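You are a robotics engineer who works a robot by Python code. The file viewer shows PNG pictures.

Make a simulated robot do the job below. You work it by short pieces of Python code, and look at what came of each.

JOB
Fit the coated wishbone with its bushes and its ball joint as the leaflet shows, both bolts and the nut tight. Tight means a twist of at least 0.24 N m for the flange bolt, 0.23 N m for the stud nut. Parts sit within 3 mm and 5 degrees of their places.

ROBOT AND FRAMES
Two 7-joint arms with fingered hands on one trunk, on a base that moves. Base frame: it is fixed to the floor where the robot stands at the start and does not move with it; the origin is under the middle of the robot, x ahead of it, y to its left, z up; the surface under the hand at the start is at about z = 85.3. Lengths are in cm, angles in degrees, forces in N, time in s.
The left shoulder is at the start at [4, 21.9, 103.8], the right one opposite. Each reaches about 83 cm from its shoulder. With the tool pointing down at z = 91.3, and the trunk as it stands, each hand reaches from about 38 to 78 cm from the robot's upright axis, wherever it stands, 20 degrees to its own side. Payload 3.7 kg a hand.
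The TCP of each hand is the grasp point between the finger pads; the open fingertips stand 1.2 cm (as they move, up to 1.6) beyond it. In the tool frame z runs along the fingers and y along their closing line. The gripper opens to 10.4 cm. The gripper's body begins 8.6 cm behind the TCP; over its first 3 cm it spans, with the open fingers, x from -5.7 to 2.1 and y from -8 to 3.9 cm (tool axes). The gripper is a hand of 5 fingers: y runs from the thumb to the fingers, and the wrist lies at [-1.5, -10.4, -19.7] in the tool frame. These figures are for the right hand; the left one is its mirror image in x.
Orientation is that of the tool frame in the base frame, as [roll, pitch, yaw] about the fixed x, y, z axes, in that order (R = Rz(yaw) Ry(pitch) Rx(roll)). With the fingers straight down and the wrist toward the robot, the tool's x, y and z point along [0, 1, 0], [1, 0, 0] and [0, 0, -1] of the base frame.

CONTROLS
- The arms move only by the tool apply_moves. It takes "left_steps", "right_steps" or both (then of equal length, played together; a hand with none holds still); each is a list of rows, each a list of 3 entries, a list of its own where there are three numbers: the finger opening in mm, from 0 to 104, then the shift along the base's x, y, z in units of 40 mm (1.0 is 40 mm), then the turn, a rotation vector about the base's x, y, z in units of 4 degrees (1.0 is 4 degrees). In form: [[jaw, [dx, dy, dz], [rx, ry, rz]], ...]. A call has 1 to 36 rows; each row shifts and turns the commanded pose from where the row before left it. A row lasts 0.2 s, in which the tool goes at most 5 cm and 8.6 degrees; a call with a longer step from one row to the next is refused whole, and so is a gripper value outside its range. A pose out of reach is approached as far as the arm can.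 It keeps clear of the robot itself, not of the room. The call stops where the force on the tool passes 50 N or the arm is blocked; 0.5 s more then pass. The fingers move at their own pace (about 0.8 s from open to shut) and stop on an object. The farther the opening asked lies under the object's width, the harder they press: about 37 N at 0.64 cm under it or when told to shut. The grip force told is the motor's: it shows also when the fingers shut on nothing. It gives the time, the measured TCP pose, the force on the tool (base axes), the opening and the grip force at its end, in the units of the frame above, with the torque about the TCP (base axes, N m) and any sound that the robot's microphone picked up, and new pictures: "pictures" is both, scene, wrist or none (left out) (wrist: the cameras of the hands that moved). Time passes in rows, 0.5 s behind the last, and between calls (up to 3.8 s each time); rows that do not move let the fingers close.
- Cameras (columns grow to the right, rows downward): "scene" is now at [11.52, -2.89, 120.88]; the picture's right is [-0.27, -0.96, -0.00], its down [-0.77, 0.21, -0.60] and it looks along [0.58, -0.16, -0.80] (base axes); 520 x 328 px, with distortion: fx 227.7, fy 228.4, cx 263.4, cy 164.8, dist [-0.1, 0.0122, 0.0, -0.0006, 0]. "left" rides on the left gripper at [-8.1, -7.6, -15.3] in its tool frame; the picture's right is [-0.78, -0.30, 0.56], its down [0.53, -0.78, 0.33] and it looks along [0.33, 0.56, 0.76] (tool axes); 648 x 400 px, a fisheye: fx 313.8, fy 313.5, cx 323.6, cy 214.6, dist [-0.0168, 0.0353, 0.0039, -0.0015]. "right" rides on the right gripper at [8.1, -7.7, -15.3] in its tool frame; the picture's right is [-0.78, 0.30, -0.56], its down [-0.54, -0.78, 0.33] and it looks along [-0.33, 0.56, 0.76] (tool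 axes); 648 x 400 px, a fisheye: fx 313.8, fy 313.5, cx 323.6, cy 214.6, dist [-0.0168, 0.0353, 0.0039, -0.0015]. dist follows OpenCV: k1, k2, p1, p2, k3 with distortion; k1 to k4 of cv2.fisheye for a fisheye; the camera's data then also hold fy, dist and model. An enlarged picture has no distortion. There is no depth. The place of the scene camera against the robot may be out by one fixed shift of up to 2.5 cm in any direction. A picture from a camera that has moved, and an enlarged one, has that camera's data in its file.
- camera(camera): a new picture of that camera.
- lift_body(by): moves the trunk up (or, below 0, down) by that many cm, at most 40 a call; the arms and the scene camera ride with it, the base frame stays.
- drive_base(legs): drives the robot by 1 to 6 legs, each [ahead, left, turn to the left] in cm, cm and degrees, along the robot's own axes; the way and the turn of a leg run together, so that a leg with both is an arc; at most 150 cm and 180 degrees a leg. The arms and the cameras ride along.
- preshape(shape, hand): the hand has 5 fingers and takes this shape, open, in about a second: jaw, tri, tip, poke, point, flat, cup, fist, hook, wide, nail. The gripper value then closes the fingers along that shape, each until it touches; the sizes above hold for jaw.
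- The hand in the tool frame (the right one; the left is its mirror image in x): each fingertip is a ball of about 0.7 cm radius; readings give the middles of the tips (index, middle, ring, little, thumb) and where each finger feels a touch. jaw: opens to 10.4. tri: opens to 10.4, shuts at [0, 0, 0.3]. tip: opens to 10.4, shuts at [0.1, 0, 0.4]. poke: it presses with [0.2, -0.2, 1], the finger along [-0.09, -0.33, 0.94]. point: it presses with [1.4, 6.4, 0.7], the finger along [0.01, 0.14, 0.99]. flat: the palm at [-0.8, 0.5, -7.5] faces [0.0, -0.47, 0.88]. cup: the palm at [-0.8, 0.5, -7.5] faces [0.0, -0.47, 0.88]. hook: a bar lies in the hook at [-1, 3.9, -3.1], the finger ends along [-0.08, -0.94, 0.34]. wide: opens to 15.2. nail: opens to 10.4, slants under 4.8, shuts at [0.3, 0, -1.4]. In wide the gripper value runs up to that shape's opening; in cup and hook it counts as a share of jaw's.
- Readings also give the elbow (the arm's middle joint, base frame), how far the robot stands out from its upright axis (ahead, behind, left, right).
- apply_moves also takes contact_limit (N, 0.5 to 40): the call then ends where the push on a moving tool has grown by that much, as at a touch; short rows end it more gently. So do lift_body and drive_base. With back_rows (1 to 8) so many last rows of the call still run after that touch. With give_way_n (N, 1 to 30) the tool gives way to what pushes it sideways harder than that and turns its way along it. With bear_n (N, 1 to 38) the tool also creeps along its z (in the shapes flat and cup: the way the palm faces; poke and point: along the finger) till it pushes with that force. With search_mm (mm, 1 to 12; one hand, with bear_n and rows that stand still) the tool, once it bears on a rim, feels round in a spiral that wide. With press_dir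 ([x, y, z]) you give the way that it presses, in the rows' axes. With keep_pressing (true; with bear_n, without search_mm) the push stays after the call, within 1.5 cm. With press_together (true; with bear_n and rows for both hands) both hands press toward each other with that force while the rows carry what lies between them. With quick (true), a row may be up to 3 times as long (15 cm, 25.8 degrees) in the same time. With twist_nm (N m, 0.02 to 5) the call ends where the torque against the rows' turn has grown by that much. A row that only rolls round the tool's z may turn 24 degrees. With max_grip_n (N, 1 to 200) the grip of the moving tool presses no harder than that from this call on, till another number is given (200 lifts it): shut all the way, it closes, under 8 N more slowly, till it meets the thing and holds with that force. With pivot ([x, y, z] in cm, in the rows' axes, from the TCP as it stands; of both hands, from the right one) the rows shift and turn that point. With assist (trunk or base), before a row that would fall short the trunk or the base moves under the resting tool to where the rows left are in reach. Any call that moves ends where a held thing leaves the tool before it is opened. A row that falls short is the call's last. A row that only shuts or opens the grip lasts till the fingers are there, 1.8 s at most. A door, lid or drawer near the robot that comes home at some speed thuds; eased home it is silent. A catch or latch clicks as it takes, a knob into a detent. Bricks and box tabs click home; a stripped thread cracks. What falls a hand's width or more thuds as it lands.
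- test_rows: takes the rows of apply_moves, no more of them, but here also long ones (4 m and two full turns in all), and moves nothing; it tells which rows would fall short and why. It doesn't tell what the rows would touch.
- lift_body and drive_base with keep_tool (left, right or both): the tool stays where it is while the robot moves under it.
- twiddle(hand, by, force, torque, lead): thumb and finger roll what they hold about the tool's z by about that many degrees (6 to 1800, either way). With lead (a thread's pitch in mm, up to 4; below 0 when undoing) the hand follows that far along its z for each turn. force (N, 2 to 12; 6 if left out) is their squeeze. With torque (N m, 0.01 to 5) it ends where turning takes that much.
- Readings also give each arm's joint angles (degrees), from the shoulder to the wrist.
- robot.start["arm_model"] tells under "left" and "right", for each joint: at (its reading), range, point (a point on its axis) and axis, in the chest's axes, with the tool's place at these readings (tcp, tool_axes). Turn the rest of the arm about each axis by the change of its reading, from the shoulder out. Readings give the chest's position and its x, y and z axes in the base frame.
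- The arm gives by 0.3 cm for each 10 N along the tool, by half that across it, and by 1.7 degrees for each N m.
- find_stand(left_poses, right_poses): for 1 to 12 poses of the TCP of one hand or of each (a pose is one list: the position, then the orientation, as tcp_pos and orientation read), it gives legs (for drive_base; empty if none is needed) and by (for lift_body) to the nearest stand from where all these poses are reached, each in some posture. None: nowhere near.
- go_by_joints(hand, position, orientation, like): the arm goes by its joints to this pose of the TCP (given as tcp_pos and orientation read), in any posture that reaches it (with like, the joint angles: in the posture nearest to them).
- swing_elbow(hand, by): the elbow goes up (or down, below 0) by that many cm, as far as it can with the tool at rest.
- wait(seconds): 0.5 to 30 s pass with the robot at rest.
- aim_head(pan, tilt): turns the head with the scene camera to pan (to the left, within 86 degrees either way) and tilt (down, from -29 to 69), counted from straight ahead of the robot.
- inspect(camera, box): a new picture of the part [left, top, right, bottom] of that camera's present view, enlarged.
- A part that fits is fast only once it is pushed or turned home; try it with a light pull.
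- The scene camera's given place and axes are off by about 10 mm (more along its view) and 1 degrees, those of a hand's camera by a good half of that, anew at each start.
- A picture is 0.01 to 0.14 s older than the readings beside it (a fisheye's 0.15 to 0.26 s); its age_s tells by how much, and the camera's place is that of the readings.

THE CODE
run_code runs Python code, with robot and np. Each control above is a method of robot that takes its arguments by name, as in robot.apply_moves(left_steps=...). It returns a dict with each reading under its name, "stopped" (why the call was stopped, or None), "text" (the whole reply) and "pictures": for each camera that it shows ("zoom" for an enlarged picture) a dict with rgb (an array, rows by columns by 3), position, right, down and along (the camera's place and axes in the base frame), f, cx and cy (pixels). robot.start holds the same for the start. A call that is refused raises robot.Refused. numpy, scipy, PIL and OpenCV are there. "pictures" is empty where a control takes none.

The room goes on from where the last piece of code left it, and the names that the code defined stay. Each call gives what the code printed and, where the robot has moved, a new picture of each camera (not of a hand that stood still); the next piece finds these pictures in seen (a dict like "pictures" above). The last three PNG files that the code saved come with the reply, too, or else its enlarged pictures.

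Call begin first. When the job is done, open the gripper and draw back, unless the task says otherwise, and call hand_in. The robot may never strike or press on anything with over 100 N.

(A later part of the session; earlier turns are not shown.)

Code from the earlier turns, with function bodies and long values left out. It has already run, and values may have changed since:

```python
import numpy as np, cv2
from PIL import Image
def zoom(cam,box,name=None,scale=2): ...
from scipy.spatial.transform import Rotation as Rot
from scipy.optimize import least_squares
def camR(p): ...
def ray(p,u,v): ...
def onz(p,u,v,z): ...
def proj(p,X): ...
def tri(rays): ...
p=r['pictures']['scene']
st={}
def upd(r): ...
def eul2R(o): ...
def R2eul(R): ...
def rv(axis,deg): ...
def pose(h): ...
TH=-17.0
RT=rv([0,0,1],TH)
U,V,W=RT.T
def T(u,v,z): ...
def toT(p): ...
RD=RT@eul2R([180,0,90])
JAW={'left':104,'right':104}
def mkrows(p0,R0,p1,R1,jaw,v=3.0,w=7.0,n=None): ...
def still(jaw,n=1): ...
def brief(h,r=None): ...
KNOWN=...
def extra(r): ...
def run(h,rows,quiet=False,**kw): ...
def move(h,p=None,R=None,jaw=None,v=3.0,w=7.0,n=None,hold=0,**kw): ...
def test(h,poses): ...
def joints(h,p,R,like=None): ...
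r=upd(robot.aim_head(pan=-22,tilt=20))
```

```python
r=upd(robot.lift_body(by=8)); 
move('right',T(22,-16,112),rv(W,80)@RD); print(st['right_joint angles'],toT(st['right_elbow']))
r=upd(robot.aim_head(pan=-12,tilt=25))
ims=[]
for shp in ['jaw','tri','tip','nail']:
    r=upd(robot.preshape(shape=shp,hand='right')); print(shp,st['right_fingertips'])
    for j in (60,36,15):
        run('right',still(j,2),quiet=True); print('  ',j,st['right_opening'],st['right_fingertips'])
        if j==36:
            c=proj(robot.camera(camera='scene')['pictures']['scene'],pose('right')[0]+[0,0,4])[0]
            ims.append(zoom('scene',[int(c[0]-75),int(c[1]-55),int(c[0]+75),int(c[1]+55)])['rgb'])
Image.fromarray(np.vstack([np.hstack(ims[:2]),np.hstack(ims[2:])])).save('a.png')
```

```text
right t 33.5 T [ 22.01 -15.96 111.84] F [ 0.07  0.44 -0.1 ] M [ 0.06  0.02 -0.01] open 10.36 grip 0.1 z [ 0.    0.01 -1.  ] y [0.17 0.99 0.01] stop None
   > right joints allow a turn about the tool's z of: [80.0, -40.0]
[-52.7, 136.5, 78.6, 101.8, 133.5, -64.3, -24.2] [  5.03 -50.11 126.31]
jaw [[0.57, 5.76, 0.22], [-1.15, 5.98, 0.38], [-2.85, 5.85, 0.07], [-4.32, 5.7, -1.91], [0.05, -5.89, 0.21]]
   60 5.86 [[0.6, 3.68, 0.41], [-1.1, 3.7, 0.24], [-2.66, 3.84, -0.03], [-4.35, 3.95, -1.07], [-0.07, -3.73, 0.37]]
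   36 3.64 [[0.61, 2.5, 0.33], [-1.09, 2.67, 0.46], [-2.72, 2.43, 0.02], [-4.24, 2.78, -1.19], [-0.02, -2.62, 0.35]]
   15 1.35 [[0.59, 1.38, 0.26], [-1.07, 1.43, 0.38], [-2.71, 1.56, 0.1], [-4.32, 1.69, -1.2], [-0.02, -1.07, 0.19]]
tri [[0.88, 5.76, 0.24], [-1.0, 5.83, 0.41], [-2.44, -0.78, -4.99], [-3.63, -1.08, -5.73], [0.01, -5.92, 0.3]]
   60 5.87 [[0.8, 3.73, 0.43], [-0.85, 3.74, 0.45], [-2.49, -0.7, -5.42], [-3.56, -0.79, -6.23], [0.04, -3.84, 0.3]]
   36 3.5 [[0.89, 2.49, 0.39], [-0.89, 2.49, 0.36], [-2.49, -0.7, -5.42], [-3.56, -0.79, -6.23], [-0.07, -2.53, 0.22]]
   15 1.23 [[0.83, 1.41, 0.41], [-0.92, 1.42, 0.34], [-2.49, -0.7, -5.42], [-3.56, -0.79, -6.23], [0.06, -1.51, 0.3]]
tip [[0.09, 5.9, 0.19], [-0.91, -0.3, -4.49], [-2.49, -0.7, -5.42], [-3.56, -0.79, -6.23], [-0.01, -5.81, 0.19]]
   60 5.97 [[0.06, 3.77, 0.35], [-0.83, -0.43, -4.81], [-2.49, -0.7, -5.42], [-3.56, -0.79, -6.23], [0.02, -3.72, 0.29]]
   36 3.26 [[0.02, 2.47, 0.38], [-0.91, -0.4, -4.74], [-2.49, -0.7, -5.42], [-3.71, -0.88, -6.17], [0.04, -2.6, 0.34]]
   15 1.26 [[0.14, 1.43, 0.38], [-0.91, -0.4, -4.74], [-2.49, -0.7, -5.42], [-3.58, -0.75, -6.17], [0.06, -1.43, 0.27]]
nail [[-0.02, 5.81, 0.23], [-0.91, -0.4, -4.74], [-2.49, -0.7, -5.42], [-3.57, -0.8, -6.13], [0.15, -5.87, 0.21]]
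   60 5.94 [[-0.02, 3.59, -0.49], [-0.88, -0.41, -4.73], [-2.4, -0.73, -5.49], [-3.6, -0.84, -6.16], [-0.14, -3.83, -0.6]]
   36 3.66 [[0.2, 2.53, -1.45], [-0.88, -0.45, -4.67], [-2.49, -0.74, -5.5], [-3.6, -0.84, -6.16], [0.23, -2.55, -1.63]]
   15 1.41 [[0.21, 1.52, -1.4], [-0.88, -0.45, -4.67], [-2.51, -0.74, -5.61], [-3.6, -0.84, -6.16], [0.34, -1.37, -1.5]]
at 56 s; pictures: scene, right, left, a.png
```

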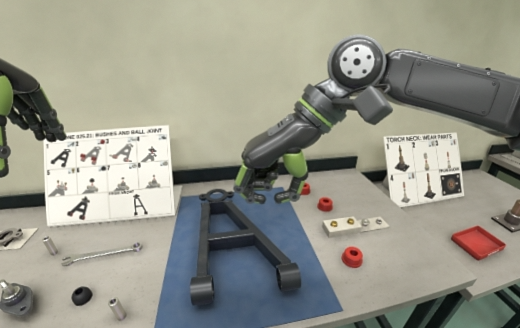

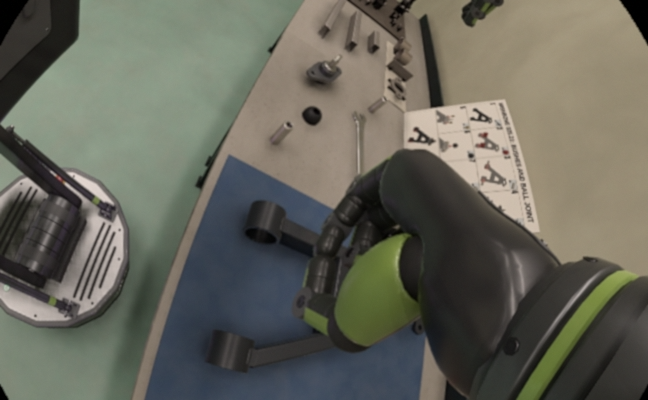

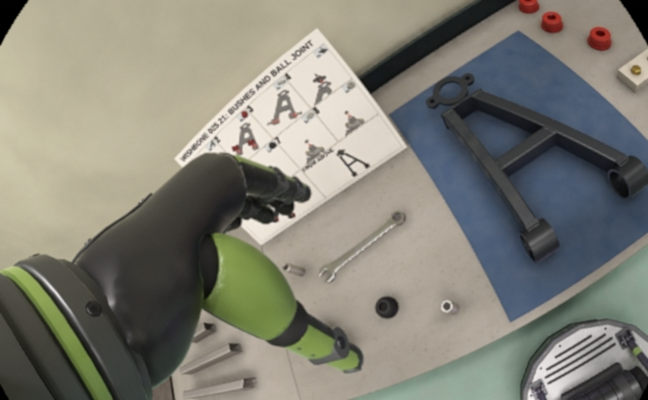

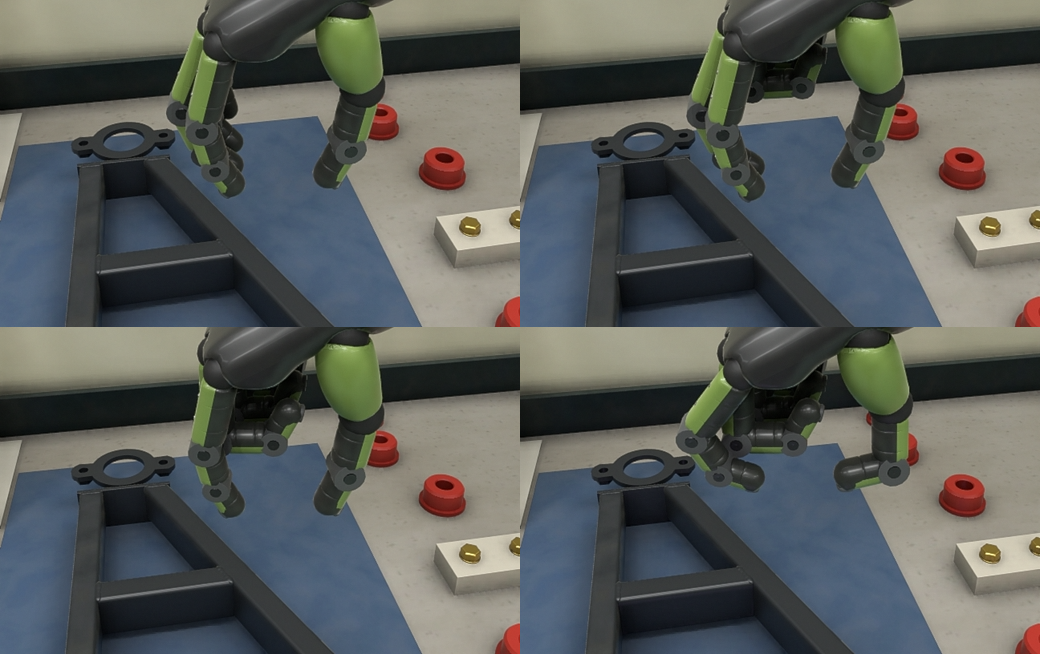

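```python
import time
upd(robot.preshape(shape='tip',hand='right')); upd(robot.preshape(shape='tip',hand='left')); JAW['right']=104
t=time.time()
p=robot.camera(camera='left')['pictures']['left']; print({k:v for k,v in p.items() if k!='rgb'})
z=zoom('left',[324,0,648,200],'a.png',1); print({k:v for k,v in z.items() if k!='rgb'},z['rgb'].shape)
z=zoom('left',[324,200,648,400],'b.png',1); print({k:v for k,v in z.items() if k!='rgb'},z['rgb'].shape)
z=zoom('left',[380,290,480,330],'c.png',1); print({k:v for k,v in z.items() if k!='rgb'},z['rgb'].shape)
print(time.time()-t)
```

```text
{'position': array([ 19.19,   2.4 , 138.07]), 'right': array([-0.51, -0.66, -0.56]), 'down': array([-0.59,  0.73, -0.33]), 'along': array([ 0.63,  0.16, -0.76]), 'f': 313.8, 'cx': 323.6, 'cy': 214.6, 'fy': 313.5, 'dist': array([-0.02,  0.04,  0.  , -0.  ]), 'model': 'fisheye', 'age_s': 0.233}
{'position': array([ 19.19,   2.4 , 138.07]), 'right': array([-0.51, -0.66, -0.56]), 'down': array([-0.59,  0.73, -0.33]), 'along': array([ 0.63,  0.16, -0.76]), 'f': 302.3, 'cx': -0.6, 'cy': 648.2, 'age_s': 0.233} (648, 648, 3)
{'position': array([ 19.19,   2.4 , 138.07]), 'right': array([-0.51, -0.66, -0.56]), 'down': array([-0.59,  0.73, -0.33]), 'along': array([ 0.63,  0.16, -0.76]), 'f': 292.3, 'cx': 20.9, 'cy': 20.9, 'age_s': 0.233} (648, 648, 3)
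{'position': array([ 19.19,   2.4 , 138.07]), 'right': array([-0.51, -0.66, -0.56]), 'down': array([-0.59,  0.73, -0.33]), 'along': array([ 0.63,  0.16, -0.76]), 'f': 1665.2, 'cx': -308.9, 'cy': -236.3, 'age_s': 0.233} (648, 648, 3)
5.385223865509033
at 57 s; pictures: scene, right, a.png, b.png, c.png
```

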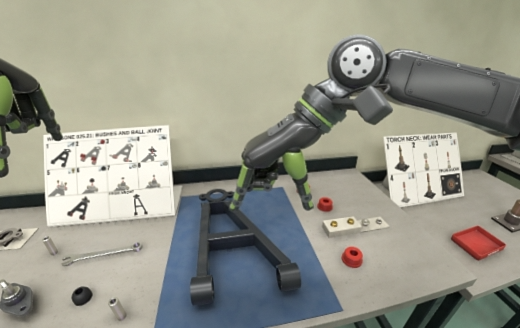

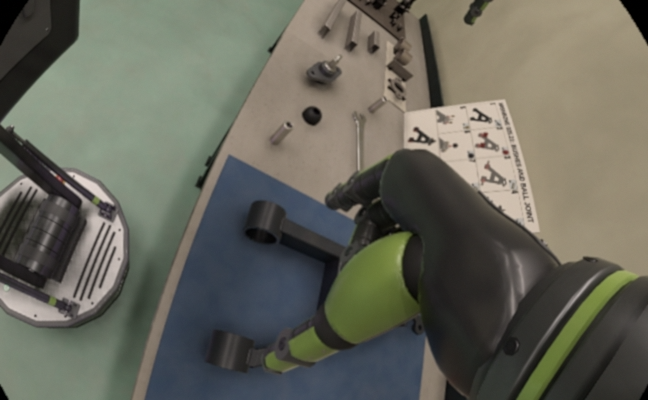

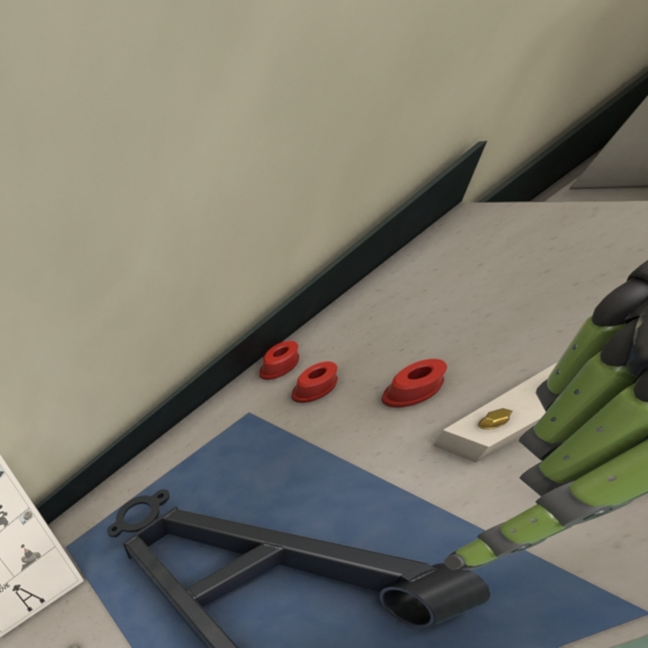

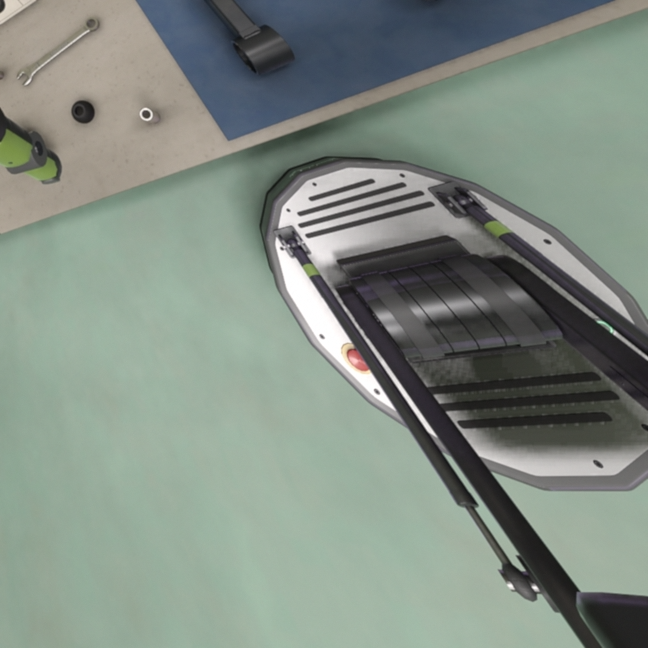

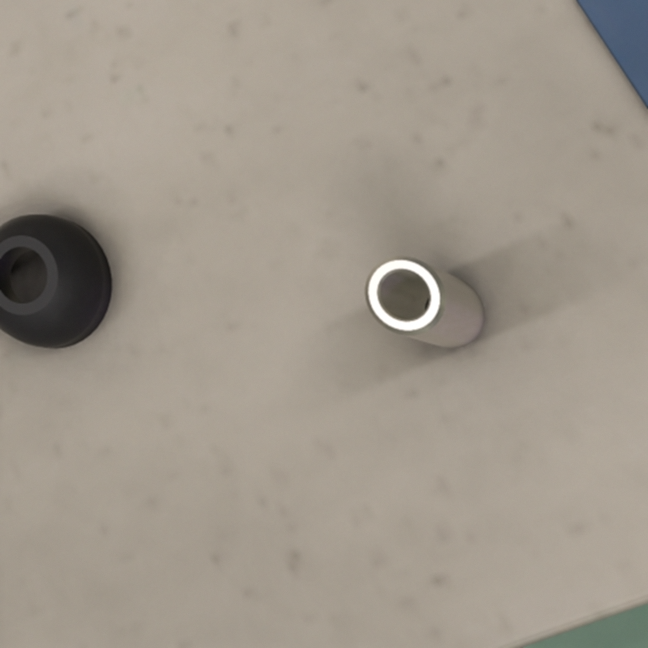

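```python
CAL={c:np.zeros(9) for c in('left','right','scene')}  # rot(3,rad, cam frame), dt(3, cam frame), shift(3, robot frame)
def fix(p,c=None):
    c=CAL[p['cam']] if c is None else c
    R0=camR(p); u,s,vt=np.linalg.svd(R0); R0=u@vt
    R=R0@Rot.from_rotvec(c[:3]).as_matrix()
    q=dict(p); q['position']=np.array(p['position'])+R0@c[3:6]+rv([0,0,1],p['heading'])@c[6:9]
    q['right'],q['down'],q['along']=R.T; q['raw']=p
    return q
def full(cam):
    p=dict(robot.camera(camera=cam)['pictures'][cam]); p['cam']=cam; p['heading']=st['robot x, y, heading'][2]; return p
def look(cam,X,half=80,base=None,raw=False):
    p=full(cam) if base is None else base
    c=proj(fix(p),X)[0]; H,Wd=p['rgb'].shape[:2]
    if (np.array(X)-p['position'])@p['along']<=0 or not(0<c[0]<Wd and 0<c[1]<H): return None
    hy=half*(328/520 if cam=='scene' else 1)
    box=[int(max(0,c[0]-half)),int(max(0,c[1]-hy)),int(min(Wd,c[0]+half)),int(min(H,c[1]+hy))]
    z=dict(robot.inspect(camera=cam,box=box)['pictures']['zoom']); z['cam']=cam; z['heading']=p['heading']
    if cam!='scene': z['tool']=pose(cam)
    return z if raw else fix(z)
def save(ims,name,cols=None,scale=1):
    ims=[(i['rgb'] if isinstance(i,dict) else i) for i in ims if i is not None]
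    cols=cols or len(ims); H=max(i.shape[0] for i in ims); Wd=max(i.shape[1] for i in ims)
    rows=(len(ims)+cols-1)//cols; out=np.zeros((rows*H,cols*Wd,3),np.uint8)
    for k,i in enumerate(ims): out[k//cols*H:k//cols*H+i.shape[0],k%cols*Wd:k%cols*Wd+i.shape[1]]=i
    im=Image.fromarray(out)
    if scale!=1: im=im.resize((int(im.width*scale),int(im.height*scale)),Image.LANCZOS)
    im.save(name)
VIEWS=[]
TGT=[T(30,15,85.3),T(42,25,85.3),T(28,-38,85.3),T(48,-42,85.3)]
PID=[0]
def collect(cam,half=75):
    b=full(cam); PID[0]+=1; n=0
    for k,X in enumerate(TGT):
        if np.linalg.norm(X-b['position'])>(62 if cam!='scene' else 90): continue
        z=look(cam,X,half,b,raw=True)
        if z is not None: z['tgt']=k; z['pid']=PID[0]; VIEWS.append(z); n+=1
    print(cam,n,'views')
collect('left'); collect('right')
for pan,tilt in [(-30,40),(25,40),(0,55),(0,25),(-50,50),(45,30)]:
    upd(robot.aim_head(pan=pan,tilt=tilt)); collect('scene',55)
save(VIEWS[:6],'a.png',3,0.6)
```

```text
left 2 views
right 1 views
scene 4 views
scene 4 views
scene 4 views
scene 4 views
scene 2 views
scene 2 views
at 67 s; pictures: scene, a.png
```

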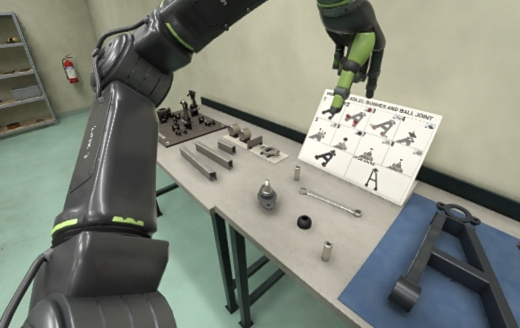

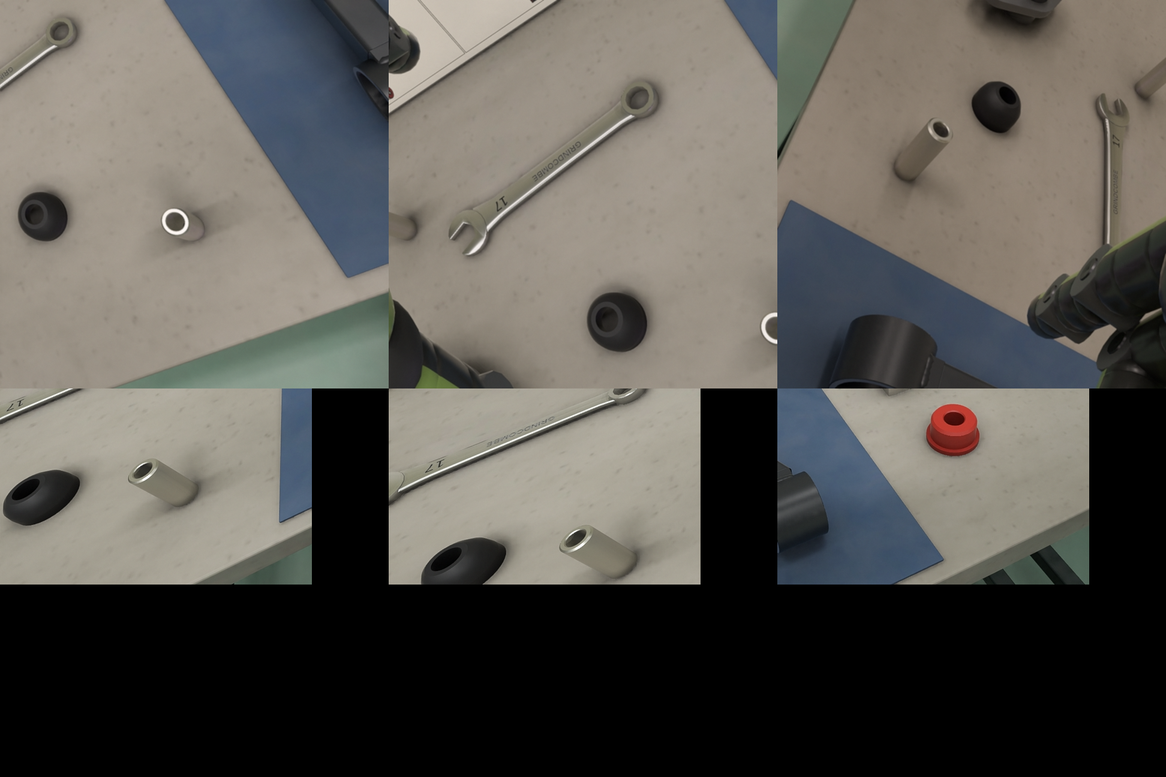

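```python
def go(h,p,R,**kw):
    r=move(h,p,R,hold=1,quiet=True,**kw); p1,R1=pose(h)
    print(h,'at',toT(p1),'err %.2f cm %.1f deg'%(np.linalg.norm(p1-p),np.degrees(Rot.from_matrix(R1@R.T).magnitude())),st[h+'_joint angles'],r['stopped']); return r
for (u,v,z,yaw,tilt) in [(26,-36,102,60,0),(30,-45,100,0,0),(36,-48,104,-25,0),(34,-30,106,20,25),(28,-42,108,100,0)]:
    go('right',T(u,v,z),rv(W,yaw)@rv(V,-tilt)@RD); collect('right')
go('right',T(25,-35,112),RD); collect('right')
for (u,v,z,yaw,tilt) in [(26,16,102,-60,0),(32,25,102,0,0),(34,28,104,25,0),(32,14,106,-20,25),(28,22,108,-95,0)]:
    go('left',T(u,v,z),rv(W,yaw)@rv(V,-tilt)@RD); collect('left')
go('left',T(25,20,112),RD); collect('left')
print(len(VIEWS))
```

```text
right at [ 26.15 -35.95 101.94] err 0.17 cm 0.5 deg [-49.0, 111.3, 57.0, 101.9, 125.6, -61.5, -35.4] None
right 2 views
right at [ 29.97 -45.07 100.09] err 0.12 cm 0.5 deg [-37.4, 108.0, 42.8, 108.3, 83.7, -58.2, 36.8] None
right 2 views
right at [ 36.01 -48.06 104.08] err 0.10 cm 0.3 deg [-41.4, 122.7, 44.4, 93.0, 82.8, -64.7, 58.0] None
right 2 views
right at [ 34.06 -29.93 105.83] err 0.19 cm 0.3 deg [-43.0, 116.0, 48.8, 119.5, 60.2, -33.7, 56.0] None
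right 1 views
right at [ 27.89 -42.08 107.85] err 0.20 cm 0.6 deg [-55.2, 125.6, 62.3, 65.7, 145.1, -98.3, -85.8] None
right 2 views
right at [ 24.96 -34.98 112.15] err 0.16 cm 0.2 deg [-20.8, 121.6, 46.7, 114.9, 98.8, -70.2, 49.2] None
right 2 views
left at [ 25.69  15.9  108.74] err 6.75 cm 19.6 deg [89.6, 62.2, -56.1, 108.7, -83.5, 84.9, -172.3] None
left 2 views
left at [ 31.88  25.15 102.26] err 0.32 cm 0.2 deg [83.5, 66.3, -62.5, 106.1, -109.1, 81.9, -143.4] None
left 2 views
left at [ 34.16  27.8  103.97] err 0.26 cm 0.2 deg [87.5, 60.1, -64.3, 100.5, -120.2, 94.9, -122.9] None
left 2 views
left at [ 31.93  13.97 105.94] err 0.10 cm 0.2 deg [77.5, 68.5, -59.4, 123.4, -119.8, 57.2, -140.3] None
left 2 views
left at [ 31.07  15.78 106.52] err 7.09 cm 61.7 deg [79.3, 71.1, -59.8, 114.7, -94.3, 53.2, -172.6] None
left 2 views
left at [ 25.31  20.11 111.88] err 0.35 cm 0.4 deg [96.6, 63.7, -59.6, 115.9, -100.5, 98.0, -132.0] None
left 2 views
46
at 94 s; pictures: scene, right, left, 148_zoom.png, 151_zoom.png, 152_zoom.png
```

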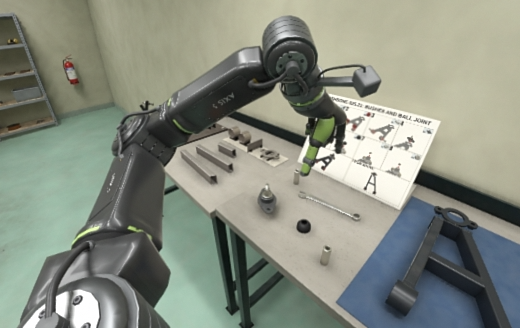

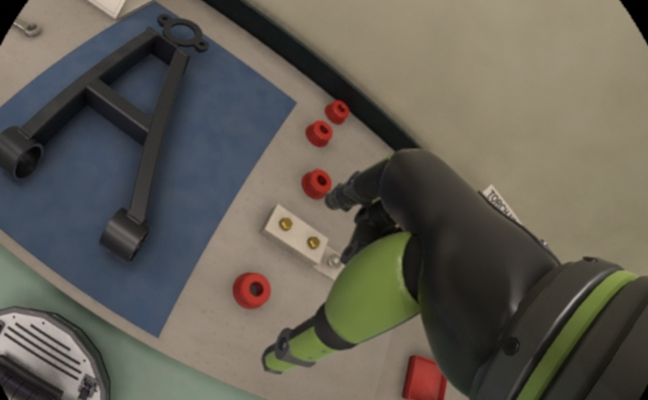

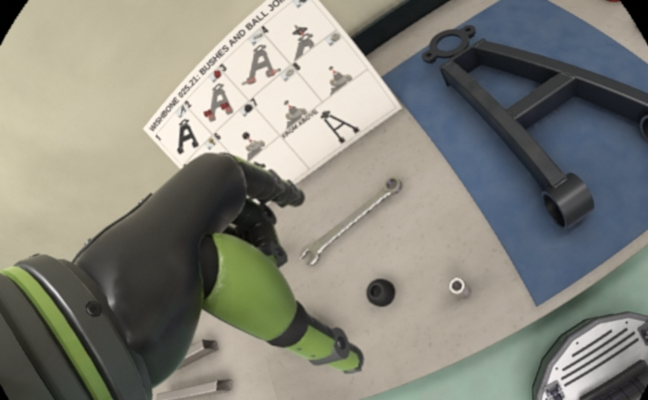

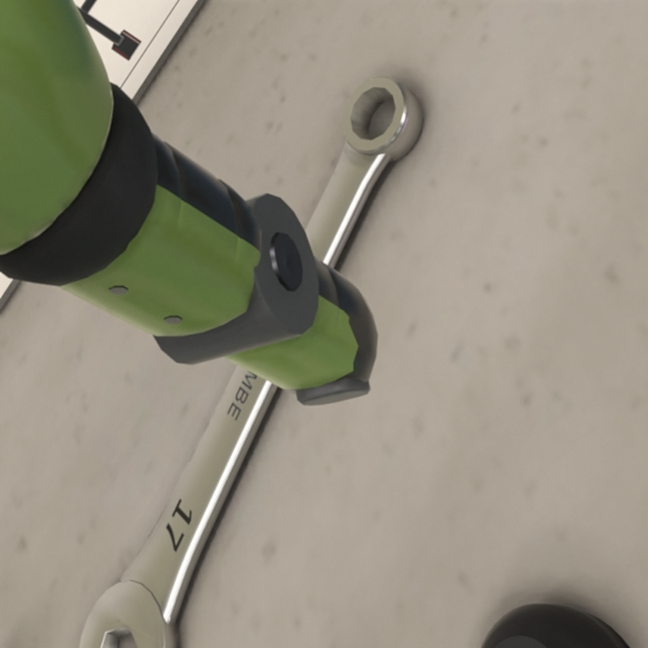

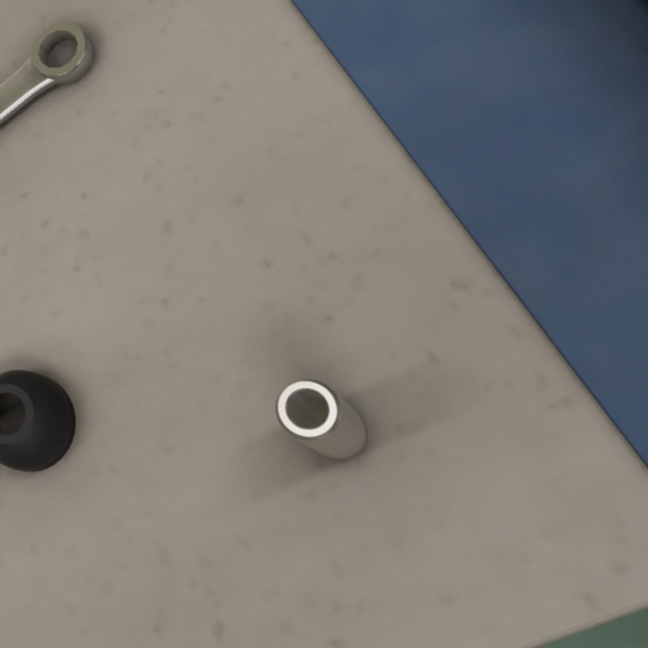

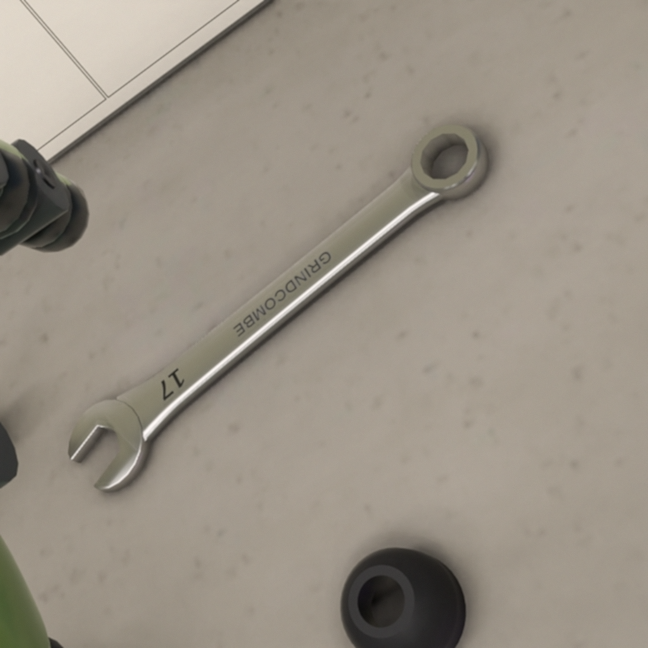

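```python
def ortho(p,u0,u1,v0,v1,z,res=0.04):
    # picture of plane z in bench axes: up = +u, left = +v
    us=np.arange(u1,u0,-res); vs=np.arange(v1,v0,-res)
    UU,VV=np.meshgrid(us,vs,indexing='ij')
    X=np.stack([UU,VV,np.full_like(UU,z)],-1).reshape(-1,3)@RT.T
    xy=proj(p,X).reshape(UU.shape+(2,)).astype(np.float32)
    behind=((X-p['position'])@p['along']).reshape(UU.shape)<=0; xy[behind]=-10
    return cv2.remap(p['rgb'],xy[...,0],xy[...,1],cv2.INTER_CUBIC,borderMode=cv2.BORDER_CONSTANT,borderValue=0),xy
def speck(z):
    c=toT(TGT[z['tgt']]); p=fix(z)
    im,xy=ortho(p,c[0]-16,c[0]+16,c[1]-16,c[1]+16,85.3,0.04)
    g=im.astype(np.float32); gray=g.mean(2); sat=(g.max(2)-g.min(2))/(gray+1)
    m=((gray>90)&(gray<205)&(sat<0.3)).astype(np.uint8)
    hp=(cv2.GaussianBlur(gray,(0,0),1.8)-cv2.GaussianBlur(gray,(0,0),7))/np.maximum(cv2.GaussianBlur(gray,(0,0),7),20)
    m&=(np.abs(hp)<0.09).astype(np.uint8)
    m=cv2.erode(m,np.ones((25,25),np.uint8))
    hp=np.clip(hp,-0.04,0.04)*m
    return hp,m,xy,c
def feats(z):
    hp,m,xy,c=speck(z)
    g=np.clip(128+hp*3000,0,255).astype(np.uint8)
    mn=cv2.erode(hp,np.ones((11,11),np.uint8))
    ys,xs=np.where((hp==mn)&(hp<-0.008)&(cv2.erode(m,np.ones((9,9),np.uint8))>0))
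    o=np.argsort(hp[ys,xs])[:400]; ys,xs=ys[o],xs[o]
    pts=[]
    for y,x in zip(ys,xs):
        dx=0.5*(hp[y,x-1]-hp[y,x+1])/(hp[y,x-1]-2*hp[y,x]+hp[y,x+1]+1e-9); dy=0.5*(hp[y-1,x]-hp[y+1,x])/(hp[y-1,x]-2*hp[y,x]+hp[y+1,x]+1e-9)
        pts.append((x+dx,y+dy))
    if len(pts)<5: return None
    pts=np.array(pts,np.float32)
    kps=[cv2.KeyPoint(float(x),float(y),14,0) for x,y in pts]
    kps2,des=cv2.SIFT_create().compute(g,kps)
    pix=np.array([cv2.getRectSubPix(xy[...,0].copy(),(1,1),(float(x),float(y)))[0,0] for x,y in pts]),np.array([cv2.getRectSubPix(xy[...,1].copy(),(1,1),(float(x),float(y)))[0,0] for x,y in pts])
    uv=np.c_[c[0]+16-pts[:,1]*0.04,c[1]+16-pts[:,0]*0.04]
    return dict(uv=uv,des=des,pix=np.c_[pix[0],pix[1]],g=g)
FE=[feats(z) for z in VIEWS]
print([None if f is None else len(f['uv']) for f in FE])
def matchall():
    M=[]
    for i in range(len(VIEWS)):
        for j in range(i):
            a,b=FE[i],FE[j]
            if a is None or b is None or VIEWS[i]['pid']==VIEWS[j]['pid']: continue
            D=np.linalg.norm(a['uv'][:,None]-b['uv'][None],axis=2)
            if D.min()>7: continue
            E=np.sqrt(np.maximum((a['des']**2).sum(1)[:,None]+(b['des']**2).sum(1)[None]-2*a['des']@b['des'].T,0)); E[D>7]=1e4
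            k=E.argmin(1); k2=E.argmin(0); ok=(k2[k]==np.arange(len(k)))&(E[np.arange(len(k)),k]<330)
            ia=np.where(ok)[0]; ib=k[ia]
            if len(ia)<12: continue
            H,inl=cv2.findHomography(a['uv'][ia],b['uv'][ib],cv2.RANSAC,0.1)
            if H is None or inl.sum()<12: continue
            inl=inl[:,0]>0; M.append((i,j,a['pix'][ia[inl]],b['pix'][ib[inl]]))
    return M
MM=matchall()
from collections import Counter
print(Counter((VIEWS[i]['cam'],VIEWS[j]['cam']) for i,j,a,b in MM),sum(len(m[2]) for m in MM))
save([np.dstack([FE[k]['g']]*3) for k in (0,3)],'a.png',2,0.6)
```

```text
Traceback (most recent call last):
  File "code16", line 37, in <module>
    FE=[feats(z) for z in VIEWS]
        ~~~~~^^^
  File "code16", line 28, in feats
    dx=0.5*(hp[y,x-1]-hp[y,x+1])/(hp[y,x-1]-2*hp[y,x]+hp[y,x+1]+1e-9); dy=0.5*(hp[y-1,x]-hp[y+1,x])/(hp[y-1,x]-2*hp[y,x]+hp[y+1,x]+1e-9)
                      ~~^^^^^^^
IndexError: index 800 is out of bounds for axis 1 with size 800
at 94 s; pictures: none, as the robot has not moved
```

```python
def feats(z):
    hp,m,xy,c=speck(z); m[:10]=0;m[-10:]=0;m[:,:10]=0;m[:,-10:]=0
    g=np.clip(128+hp*3000,0,255).astype(np.uint8)
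    mn=cv2.erode(hp,np.ones((11,11),np.uint8))
    ys,xs=np.where((hp==mn)&(hp<-0.008)&(cv2.erode(m,np.ones((9,9),np.uint8))>0))
    o=np.argsort(hp[ys,xs])[:400]; ys,xs=ys[o],xs[o]
    pts=[]
    for y,x in zip(ys,xs):
        dx=0.5*(hp[y,x-1]-hp[y,x+1])/(hp[y,x-1]-2*hp[y,x]+hp[y,x+1]+1e-9); dy=0.5*(hp[y-1,x]-hp[y+1,x])/(hp[y-1,x]-2*hp[y,x]+hp[y+1,x]+1e-9)
        pts.append((x+dx,y+dy))
    if len(pts)<5: return None
    pts=np.array(pts,np.float32)
    kps=[cv2.KeyPoint(float(x),float(y),14,0) for x,y in pts]
    kps2,des=cv2.SIFT_create().compute(g,kps)
    uv=np.c_[c[0]+16-pts[:,1]*0.04,c[1]+16-pts[:,0]*0.04]
    pix=proj(fix(z),np.c_[uv,np.full(len(uv),85.3)]@RT.T)
    return dict(uv=uv,des=des,pix=pix,g=g)
FE=[feats(z) for z in VIEWS]
print([None if f is None else len(f['uv']) for f in FE])
def matchall():
    M=[]
    for i in range(len(VIEWS)):
        for j in range(i):
            a,b=FE[i],FE[j]
            if a is None or b is None or VIEWS[i]['pid']==VIEWS[j]['pid']: continue
            D=np.linalg.norm(a['uv'][:,None]-b['uv'][None],axis=2)
            if D.min()>7: continue
            E=np.sqrt(np.maximum((a['des']**2).sum(1)[:,None]+(b['des']**2).sum(1)[None]-2*a['des']@b['des'].T,0)); E[D>7]=1e4
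            k=E.argmin(1); k2=E.argmin(0); ok=(k2[k]==np.arange(len(k)))&(E[np.arange(len(k)),k]<330)
            ia=np.where(ok)[0]; ib=k[ia]
            if len(ia)<12: continue
            H,inl=cv2.findHomography(a['uv'][ia],b['uv'][ib],cv2.RANSAC,0.1)
            if H is None or inl.sum()<12: continue
            inl=inl[:,0]>0; M.append((i,j,a['pix'][ia[inl]],b['pix'][ib[inl]]))
    return M
MM=matchall()
from collections import Counter
print(Counter((VIEWS[i]['cam'],VIEWS[j]['cam']) for i,j,a,b in MM),sum(len(m[2]) for m in MM))
save([np.dstack([FE[k]['g']]*3) for k in (0,3)],'a.png',2,0.6)
```

```text
[400, 400, 400, 400, 400, 400, 400, 400, 400, 278, 400, 400, 400, 400, 400, 400, 400, 400, 400, 400, 400, 400, 400, 241, 137, 205, 340, 252, 300, 400, 321, 141, 365, 400, 400, 400, 293, 400, 400, 400, 377, 400, 337, 400, 395, 400]
Counter({('left', 'scene'): 76, ('left', 'left'): 71, ('scene', 'scene'): 39, ('right', 'scene'): 27, ('right', 'right'): 21, ('scene', 'left'): 14, ('left', 'right'): 12, ('scene', 'right'): 10, ('right', 'left'): 2}) 11207
at 94 s; pictures: a.png
```

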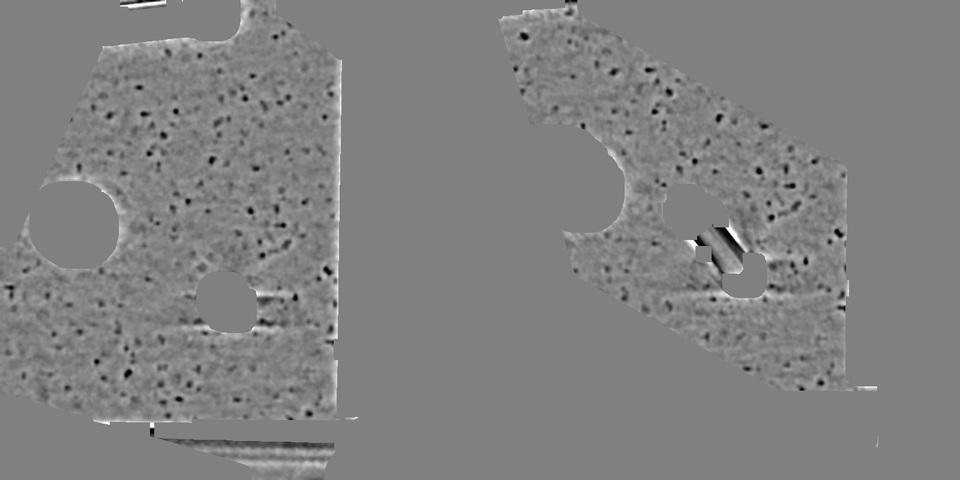

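```python
def planepts(q,pix,z):
    d=np.c_[(pix[:,0]-q['cx'])/q['f'],(pix[:,1]-q['cy'])/q['f'],np.ones(len(pix))]@camR(q).T
    return q['position']+d*((z-q['position'][2])/d[:,2])[:,None]
MS=[(i,j,a[:25],b[:25]) for i,j,a,b in MM]
pids=sorted(set(v['pid'] for v in VIEWS))
def unpack(x): return {'left':np.r_[x[0:6],0,0,0],'right':np.r_[x[6:12],0,0,0],'scene':x[12:21]},x[21]
def resid(x,per=True,split=False):
    C,z=unpack(x); Q=[]
    for v in VIEWS:
        q=fix(v,C[v['cam']])
        if per:
            e=x[22+6*pids.index(v['pid']):][:6]; R=Rot.from_rotvec(e[:3]).as_matrix()
            o=v['tool'][0] if 'tool' in v else q['position']
            q['position']=o+R@(q['position']-o)+e[3:]; q['right'],q['down'],q['along']=(R@camR(q)).T
        Q.append(q)
    out=[((planepts(Q[i],a,z)-planepts(Q[j],b,z))[:,:2]).ravel() for i,j,a,b in MS]
    if split: return out
    out=np.concatenate(out)/0.15
    pri=[x[:3]/0.015,x[3:6]/0.7,x[6:9]/0.015,x[9:12]/0.7,x[12:15]/0.02,x[15:18]/1.2,x[18:21]/1.5,[(z-85.3)/0.5]]
    if per: pri.append((x[22:].reshape(-1,6)/np.array([.002]*3+[.04]*3)).ravel())
    return np.concatenate([out]+pri)
x0=np.r_[np.zeros(21),85.3]
s1=least_squares(lambda x:resid(x,False),x0,loss='soft_l1',x_scale=np.r_[[.01]*3,[1]*3,[.01]*3,[1]*3,[.01]*3,[1]*7])
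def show(x,per):
    C,z=unpack(x)
    for c in C: print(c,np.degrees(C[c][:3]),C[c][3:])
    o=resid(x,per,True); print('z',z,'median resid',np.median(np.abs(np.concatenate(o))),'pair medians',np.percentile([np.median(np.abs(k)) for k in o],[50,90,100]))
show(s1.x,False)
s2=least_squares(resid,np.r_[s1.x,np.zeros(6*len(pids))],loss='soft_l1',x_scale='jac',max_nfev=15)
show(s2.x,True)
e=s2.x[22:].reshape(-1,6); print(np.c_[np.degrees(e[:,:3]),e[:,3:]])
print(np.sqrt(np.diag(np.linalg.inv(s2.jac.T@s2.jac)))[:22])
```

```text
left [ 0.53  0.94 -0.18] [-0.61  0.2  -1.57  0.    0.    0.  ]
right [ 0.75  0.89 -0.37] [0.28 1.4  0.22 0.   0.   0.  ]
scene [-1.19 -0.1   0.  ] [-0.42  0.71 -0.82 -0.94  0.18 -0.53]
z 85.1445738043953 median resid 0.1564970345461587 pair medians [0.18 0.47 0.96]
left [ 0.28  0.98 -0.17] [-0.34  0.28 -0.96  0.    0.    0.  ]
right [ 0.55  0.86 -0.6 ] [ 0.45  0.83 -0.39  0.    0.    0.  ]
scene [-1.29 -0.14 -0.05] [-0.5   0.67 -0.7  -0.94  0.25 -0.55]
z 85.20615142663839 median resid 0.01962222148852888 pair medians [0.02 0.03 0.46]
[[ 0.29 -0.09  0.28 -0.1  -0.02  0.03]
 [-0.42  0.43 -0.27 -0.06  0.13  0.02]
 [ 0.03 -0.04  0.04 -0.02 -0.01 -0.07]
 [-0.04  0.05  0.01  0.02  0.02  0.01]
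 [ 0.03  0.04  0.05  0.06 -0.02  0.01]
 [-0.01  0.1   0.01 -0.    0.03  0.01]
 [ 0.04 -0.04  0.05  0.    0.   -0.  ]
 [-0.08  0.04 -0.   -0.02  0.02  0.01]
 [-0.16  0.02 -0.29 -0.29  0.   -0.  ]
 [-0.01  0.36  0.31 -0.01 -0.03  0.  ]
 [ 0.16 -0.05 -0.18  0.1  -0.02  0.26]
 [-0.33  0.1  -0.07 -0.02 -0.02  0.03]
 [ 0.6  -1.02 -3.93  0.03  0.46  0.03]
 [ 0.33  0.13  0.15  0.07  0.01 -0.06]
 [ 0.28 -0.09  0.16 -0.16 -0.02 -0.06]
 [-0.09  0.1   0.45  0.07 -0.04 -0.13]
 [ 0.06  0.15 -1.81 -0.23 -0.01 -0.31]
 [ 0.32  0.81  2.56  0.35  0.34 -0.01]
 [ 0.03  0.07  0.47  0.02 -0.01 -0.15]
 [-0.09 -0.48 -0.39  0.03 -0.25  0.08]]
[0.   0.   0.   0.2  0.12 0.15 0.   0.   0.   0.15 0.1  0.15 0.   0.   0.   0.07 0.14 0.13 0.12 0.13 0.28 0.16]
at 94 s; pictures: none, as the robot has not moved
```

```python
AM=robot.start['arm_model']
def fk(h,q,pts=False):
    m=AM[h]; R=np.eye(3); t=np.zeros(3); P=[]; A=[]
    for i in range(7):
        a=np.array(m['axis'][i]); a/=np.linalg.norm(a); p=np.array(m['point'][i])
        P.append(R@p+t); A.append(R@a)
        Ri=Rot.from_rotvec(a*np.radians(q[i]-m['at'][i])).as_matrix()
        t=R@(p-Ri@p)+t; R=R@Ri
    Rt=np.array(m['tool_axes']).T
    out=(R@np.array(m['tcp'])+t,R@Rt)
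    return out+(np.array(P),np.array(A)) if pts else out
def chest(): return np.array(st['chest position']),np.array(st['chest axes']).T
def ik(h,p,R,q0,ch=None,it=60,center=0.0):
    cp,cR=ch or chest(); p=cR.T@(np.array(p)-cp); R=cR.T@R
    lo,hi=np.array(AM[h]['range']).T; q=np.clip(np.array(q0,float),lo,hi); mid=(lo+hi)/2
    for k in range(it):
        p1,R1,P,A=fk(h,q,True)
        e=np.r_[p-p1,Rot.from_matrix(R@R1.T).as_rotvec()*20]
        J=np.r_[np.cross(A,p1-P).T,A.T*20]
        Ji=J.T@np.linalg.inv(J@J.T+np.eye(6)*1.0)
        dq=np.degrees(Ji@e)
        if center and k<it-8:
            s=(q-mid)/((hi-lo)/2); dq+=(np.eye(7)-Ji@J)@(-s**5*center)
        dq*=min(1,20/max(np.abs(dq).max(),1e-9)); q=np.clip(q+dq,lo,hi)
        if not center and np.linalg.norm(e)<0.02: break
    p1,R1,P,A=fk(h,q,True)
    err=np.linalg.norm(np.r_[p-p1,Rot.from_matrix(R@R1.T).as_rotvec()*20])
    return q,err,(P@cR.T+cp),float(np.minimum(q-lo,hi-q).min())
rng=np.random.default_rng(0)
def ikall(h,p,R,n=16,ch=None,show=True):
    lo,hi=np.array(AM[h]['range']).T; S=[]
    for k in range(n):
        q,err,P,mg=ik(h,p,R,lo+(hi-lo)*(0.15+0.7*rng.random(7)),ch,it=70,center=15)
        if err<0.3 and not any(np.abs(q-s[0]).max()<25 for s in S): S.append((q,mg,P))
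    S.sort(key=lambda s:-s[1])
    if show:
        for q,mg,P in S: print('  ',np.round(q),'margin %.0f'%mg,'elbow',toT(P[3]).round(),'wrist',toT(P[5]).round())
    return S
for h in('left','right'):
    p,R=fk(h,st[h+'_joint angles']); cp,cR=chest(); print(h,cR@p+cp-pose(h)[0])
    ikall(h,*pose(h))
print(chest(),st['trunk travel left (down, up)'])
```

```text
left [ 0.03  0.14 -0.13]
   [ 118.   66.  -85.  116.  -95.   89. -131.] margin 26 elbow [ -2.  42. 120.] wrist [ 15.  22. 132.]
   [-20. 122.  42. 116.  98. -66.  49.] margin 25 elbow [ -8.  40. 130.] wrist [ 15.  22. 132.]
   [114.  66. -80. 116.  84. -90.  49.] margin 25 elbow [ -2.  42. 119.] wrist [ 15.  22. 132.]
right [ 0.06  0.18 -0.06]
   [ 119.   66.  -85.  117.  -94.   89. -129.] margin 26 elbow [ -2. -58. 120.] wrist [ 15. -37. 132.]
   [-19. 122.  42. 117.  98. -67.  50.] margin 25 elbow [ -7. -56. 130.] wrist [ 15. -37. 132.]
   [ -18.  122.   40.  117.  -82.   66. -130.] margin 25 elbow [ -7. -56. 130.] wrist [ 15. -37. 132.]
   [115.  66. -81. 117.  85. -91.  50.] margin 24 elbow [ -1. -58. 120.] wrist [ 15. -37. 132.]
(array([-20.33,  -2.2 , 113.19]), array([[ 0.96,  0.29,  0.  ],
       [-0.29,  0.96, -0.  ],
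       [-0.  ,  0.  ,  1.  ]])) [-36.6, 10.6]
at 94 s; pictures: none, as the robot has not moved
```

```python
go('left',T(20,20,122),RD)
try:
    joints('left',T(20,20,122),RD,like=[105,64,-65,116,80,-95,49])
except robot.Refused as e: print('refused',e)
upd(robot.aim_head(pan=20,tilt=30))
```

```text
left at [ 19.77  19.85 121.87] err 0.30 cm 0.4 deg [122.2, 60.9, -67.4, 109.0, -85.8, 107.8, -132.1] None
left t 103.1 T [ 20.01  19.99 122.09] F [-0.54  0.05 -0.9 ] M [-0.01  0.01  0.01] open 10.39 grip 0.1 z [ 0. -0. -1.] y [1. 0. 0.] stop None
[126.0, 61.1, -72.2, 108.2, 95.0, -105.8, 47.5] [ -2.29  40.73 123.01]
at 104 s; pictures: scene, left
```

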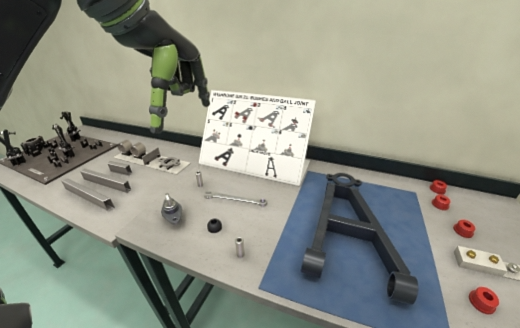

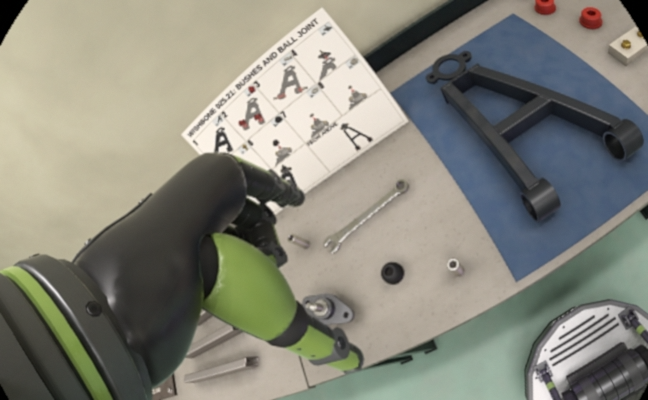

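```python
def settle(s=1.0): return upd(robot.wait(seconds=s))
OLD=VIEWS
VIEWS=[v for v in OLD if v['cam']=='scene']
TGT=[T(30,13,85.3),T(42,25,85.3),T(28,-38,85.3),T(48,-40,85.3)]
for v in VIEWS: pass
for (u,v,z,yaw,tilt) in [(26,20,104,0,0),(28,16,100,-50,0),(32,25,100,0,0),(34,28,104,35,0),(32,16,104,-20,25),(26,24,104,-85,0),(25,20,112,0,0)]:
    go('left',T(u,v,z),rv(W,yaw)@rv(V,-tilt)@RD); settle(1.5); collect('left')
for (u,v,z,yaw,tilt) in [(26,-36,102,50,0),(30,-45,100,0,0),(36,-48,104,-25,0),(34,-36,106,20,25),(28,-42,104,80,0),(26,-42,96,0,0),(25,-35,112,0,0)]:
    go('right',T(u,v,z),rv(W,yaw)@rv(V,-tilt)@RD); settle(1.5); collect('right')
for pan,tilt in [(-30,45),(25,45),(0,35)]:
    upd(robot.aim_head(pan=pan,tilt=tilt)); settle(1); collect('scene',55)
FE=[feats(z) for z in VIEWS]; MM=matchall(); MS=[(i,j,a[:20],b[:20]) for i,j,a,b in MM]; pids=sorted(set(v['pid'] for v in VIEWS))
print(Counter((VIEWS[i]['cam'],VIEWS[j]['cam']) for i,j,a,b in MM))
s1=least_squares(lambda x:resid(x,False),x0,loss='soft_l1',x_scale=np.r_[[.01]*3,[1]*3,[.01]*3,[1]*3,[.01]*3,[1]*7])
show(s1.x,False)
s2=least_squares(resid,np.r_[s1.x,np.zeros(6*len(pids))],loss='soft_l1',x_scale='jac',max_nfev=12)
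show(s2.x,True)
e=s2.x[22:].reshape(-1,6); print(np.c_[np.degrees(e[:,:3]),e[:,3:]])
save([VIEWS[-1]],'a.png',1,0.3)
```

```text
left at [ 26.09  19.97 103.91] err 0.13 cm 0.2 deg [105.2, 69.3, -82.7, 120.5, 76.8, -82.4, 51.3] None
left 2 views
left at [ 27.98  16.12 100.03] err 0.12 cm 0.1 deg [95.0, 65.9, -81.2, 106.2, 102.0, -65.8, -10.0] None
left 2 views
left at [31.79 24.92 99.88] err 0.25 cm 0.2 deg [96.7, 69.2, -83.9, 107.8, 72.6, -72.2, 40.7] None
left 2 views
left at [ 33.99  28.01 104.19] err 0.19 cm 0.2 deg [101.2, 59.6, -82.9, 100.1, 62.7, -94.2, 70.1] None
left 2 views
left at [ 32.26  16.02 104.02] err 0.26 cm 0.5 deg [92.3, 73.9, -82.0, 123.1, 58.6, -46.2, 43.0] None
left 2 views
left at [ 25.99  24.09 104.05] err 0.11 cm 0.6 deg [95.5, 64.9, -75.7, 84.4, 123.9, -92.1, -59.3] None
left 2 views
left at [ 24.82  20.08 111.93] err 0.21 cm 0.2 deg [116.3, 65.6, -80.8, 115.1, 85.6, -91.2, 48.9] None
left 2 views
right at [ 25.88 -35.95 101.78] err 0.25 cm 0.2 deg [-41.2, 110.7, 49.2, 107.3, 119.2, -56.0, -21.4] None
right 3 views
right at [ 30.04 -44.94 100.01] err 0.07 cm 0.8 deg [-34.5, 109.1, 39.1, 107.9, 85.6, -56.6, 36.3] None
right 2 views
right at [ 35.85 -47.96 104.08] err 0.17 cm 0.2 deg [-38.2, 124.4, 39.3, 93.1, 85.1, -62.2, 58.3] None
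right 2 views
right at [ 34.14 -36.16 106.02] err 0.21 cm 0.3 deg [-36.2, 108.2, 42.2, 115.0, 74.6, -30.3, 34.7] None
right 1 views
right at [ 27.97 -41.86 104.05] err 0.15 cm 0.5 deg [-50.4, 118.1, 54.2, 79.4, 141.9, -79.6, -69.8] None
right 2 views
right at [ 25.82 -41.94  95.9 ] err 0.21 cm 0.4 deg [-35.9, 103.0, 37.9, 121.4, 73.1, -58.2, 48.0] None
right 2 views
right at [ 24.92 -34.93 112.32] err 0.34 cm 0.1 deg [-23.7, 120.7, 50.6, 114.9, 97.8, -71.9, 49.7] None
right 2 views
scene 4 views
scene 4 views
scene 4 views
Counter({('scene', 'scene'): 103, ('left', 'scene'): 74, ('left', 'left'): 50, ('right', 'scene'): 44, ('scene', 'left'): 39, ('right', 'right'): 26, ('scene', 'right'): 26, ('right', 'left'): 13})
left [-0.54  0.1   0.35] [ 0.5  -0.11 -0.6   0.    0.    0.  ]
right [-0.24  0.53 -0.61] [ 0.44  0.29 -0.26  0.    0.    0.  ]
scene [-1.32 -0.13 -0.12] [-0.57  0.55 -0.89 -0.7   0.33 -1.22]
z 84.91501285863029 median resid 0.03101041638065105 pair medians [0.03 0.07 1.67]
left [-0.18  0.38 -0.09] [ 0.23  0.16 -0.66  0.    0.    0.  ]
right [-0.21  0.38 -0.68] [ 0.61  0.15 -0.36  0.    0.    0.  ]
scene [-1.36 -0.03 -0.21] [-0.48  0.53 -0.74 -0.72  0.61 -0.93]
z 85.20800191615831 median resid 0.018376623155561322 pair medians [0.02 0.04 1.43]
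[[-0.05 -0.16  0.04 -0.03 -0.01 -0.03]
 [-0.03  0.1  -0.04  0.01 -0.    0.  ]
 [ 0.02 -0.01 -0.03 -0.   -0.04  0.04]
 [-0.05  0.06  0.02  0.01  0.06 -0.  ]
 [-0.12 -0.16  0.06  0.01 -0.01  0.01]
 [-0.07  0.17 -0.05 -0.   -0.   -0.01]
 [-0.09 -0.01  0.06 -0.02 -0.02 -0.06]
 [-0.03  0.07 -0.03 -0.01 -0.03  0.05]
 [-0.05  0.07 -0.03 -0.01 -0.07  0.02]
 [-0.04  0.19 -0.   -0.03 -0.01 -0.  ]
 [ 0.03 -0.18  0.15 -0.01  0.04  0.16]
 [-0.27  0.   -0.15  0.03 -0.07 -0.02]
 [ 0.1   0.03  0.05  0.01  0.08 -0.07]
 [-0.02 -0.03 -0.06  0.02  0.08  0.01]
 [ 0.1  -0.02  0.04 -0.    0.07  0.01]
 [ 0.09 -0.02  0.03  0.01  0.07 -0.03]
 [-0.07 -0.02 -0.04  0.01 -0.04  0.01]
 [-0.01 -0.03  0.13  0.12 -0.01 -0.04]
 [ 0.01 -0.03  0.01 -0.03 -0.    0.04]
 [-0.03  0.05 -0.18 -0.01 -0.    0.  ]
 [-0.07 -0.14  0.03 -0.01 -0.01 -0.04]
 [-0.03  0.08 -0.05 -0.   -0.01  0.  ]
 [-0.02  0.04 -0.01  0.02  0.04  0.03]]
at 163 s; pictures: scene, left, a.png
```

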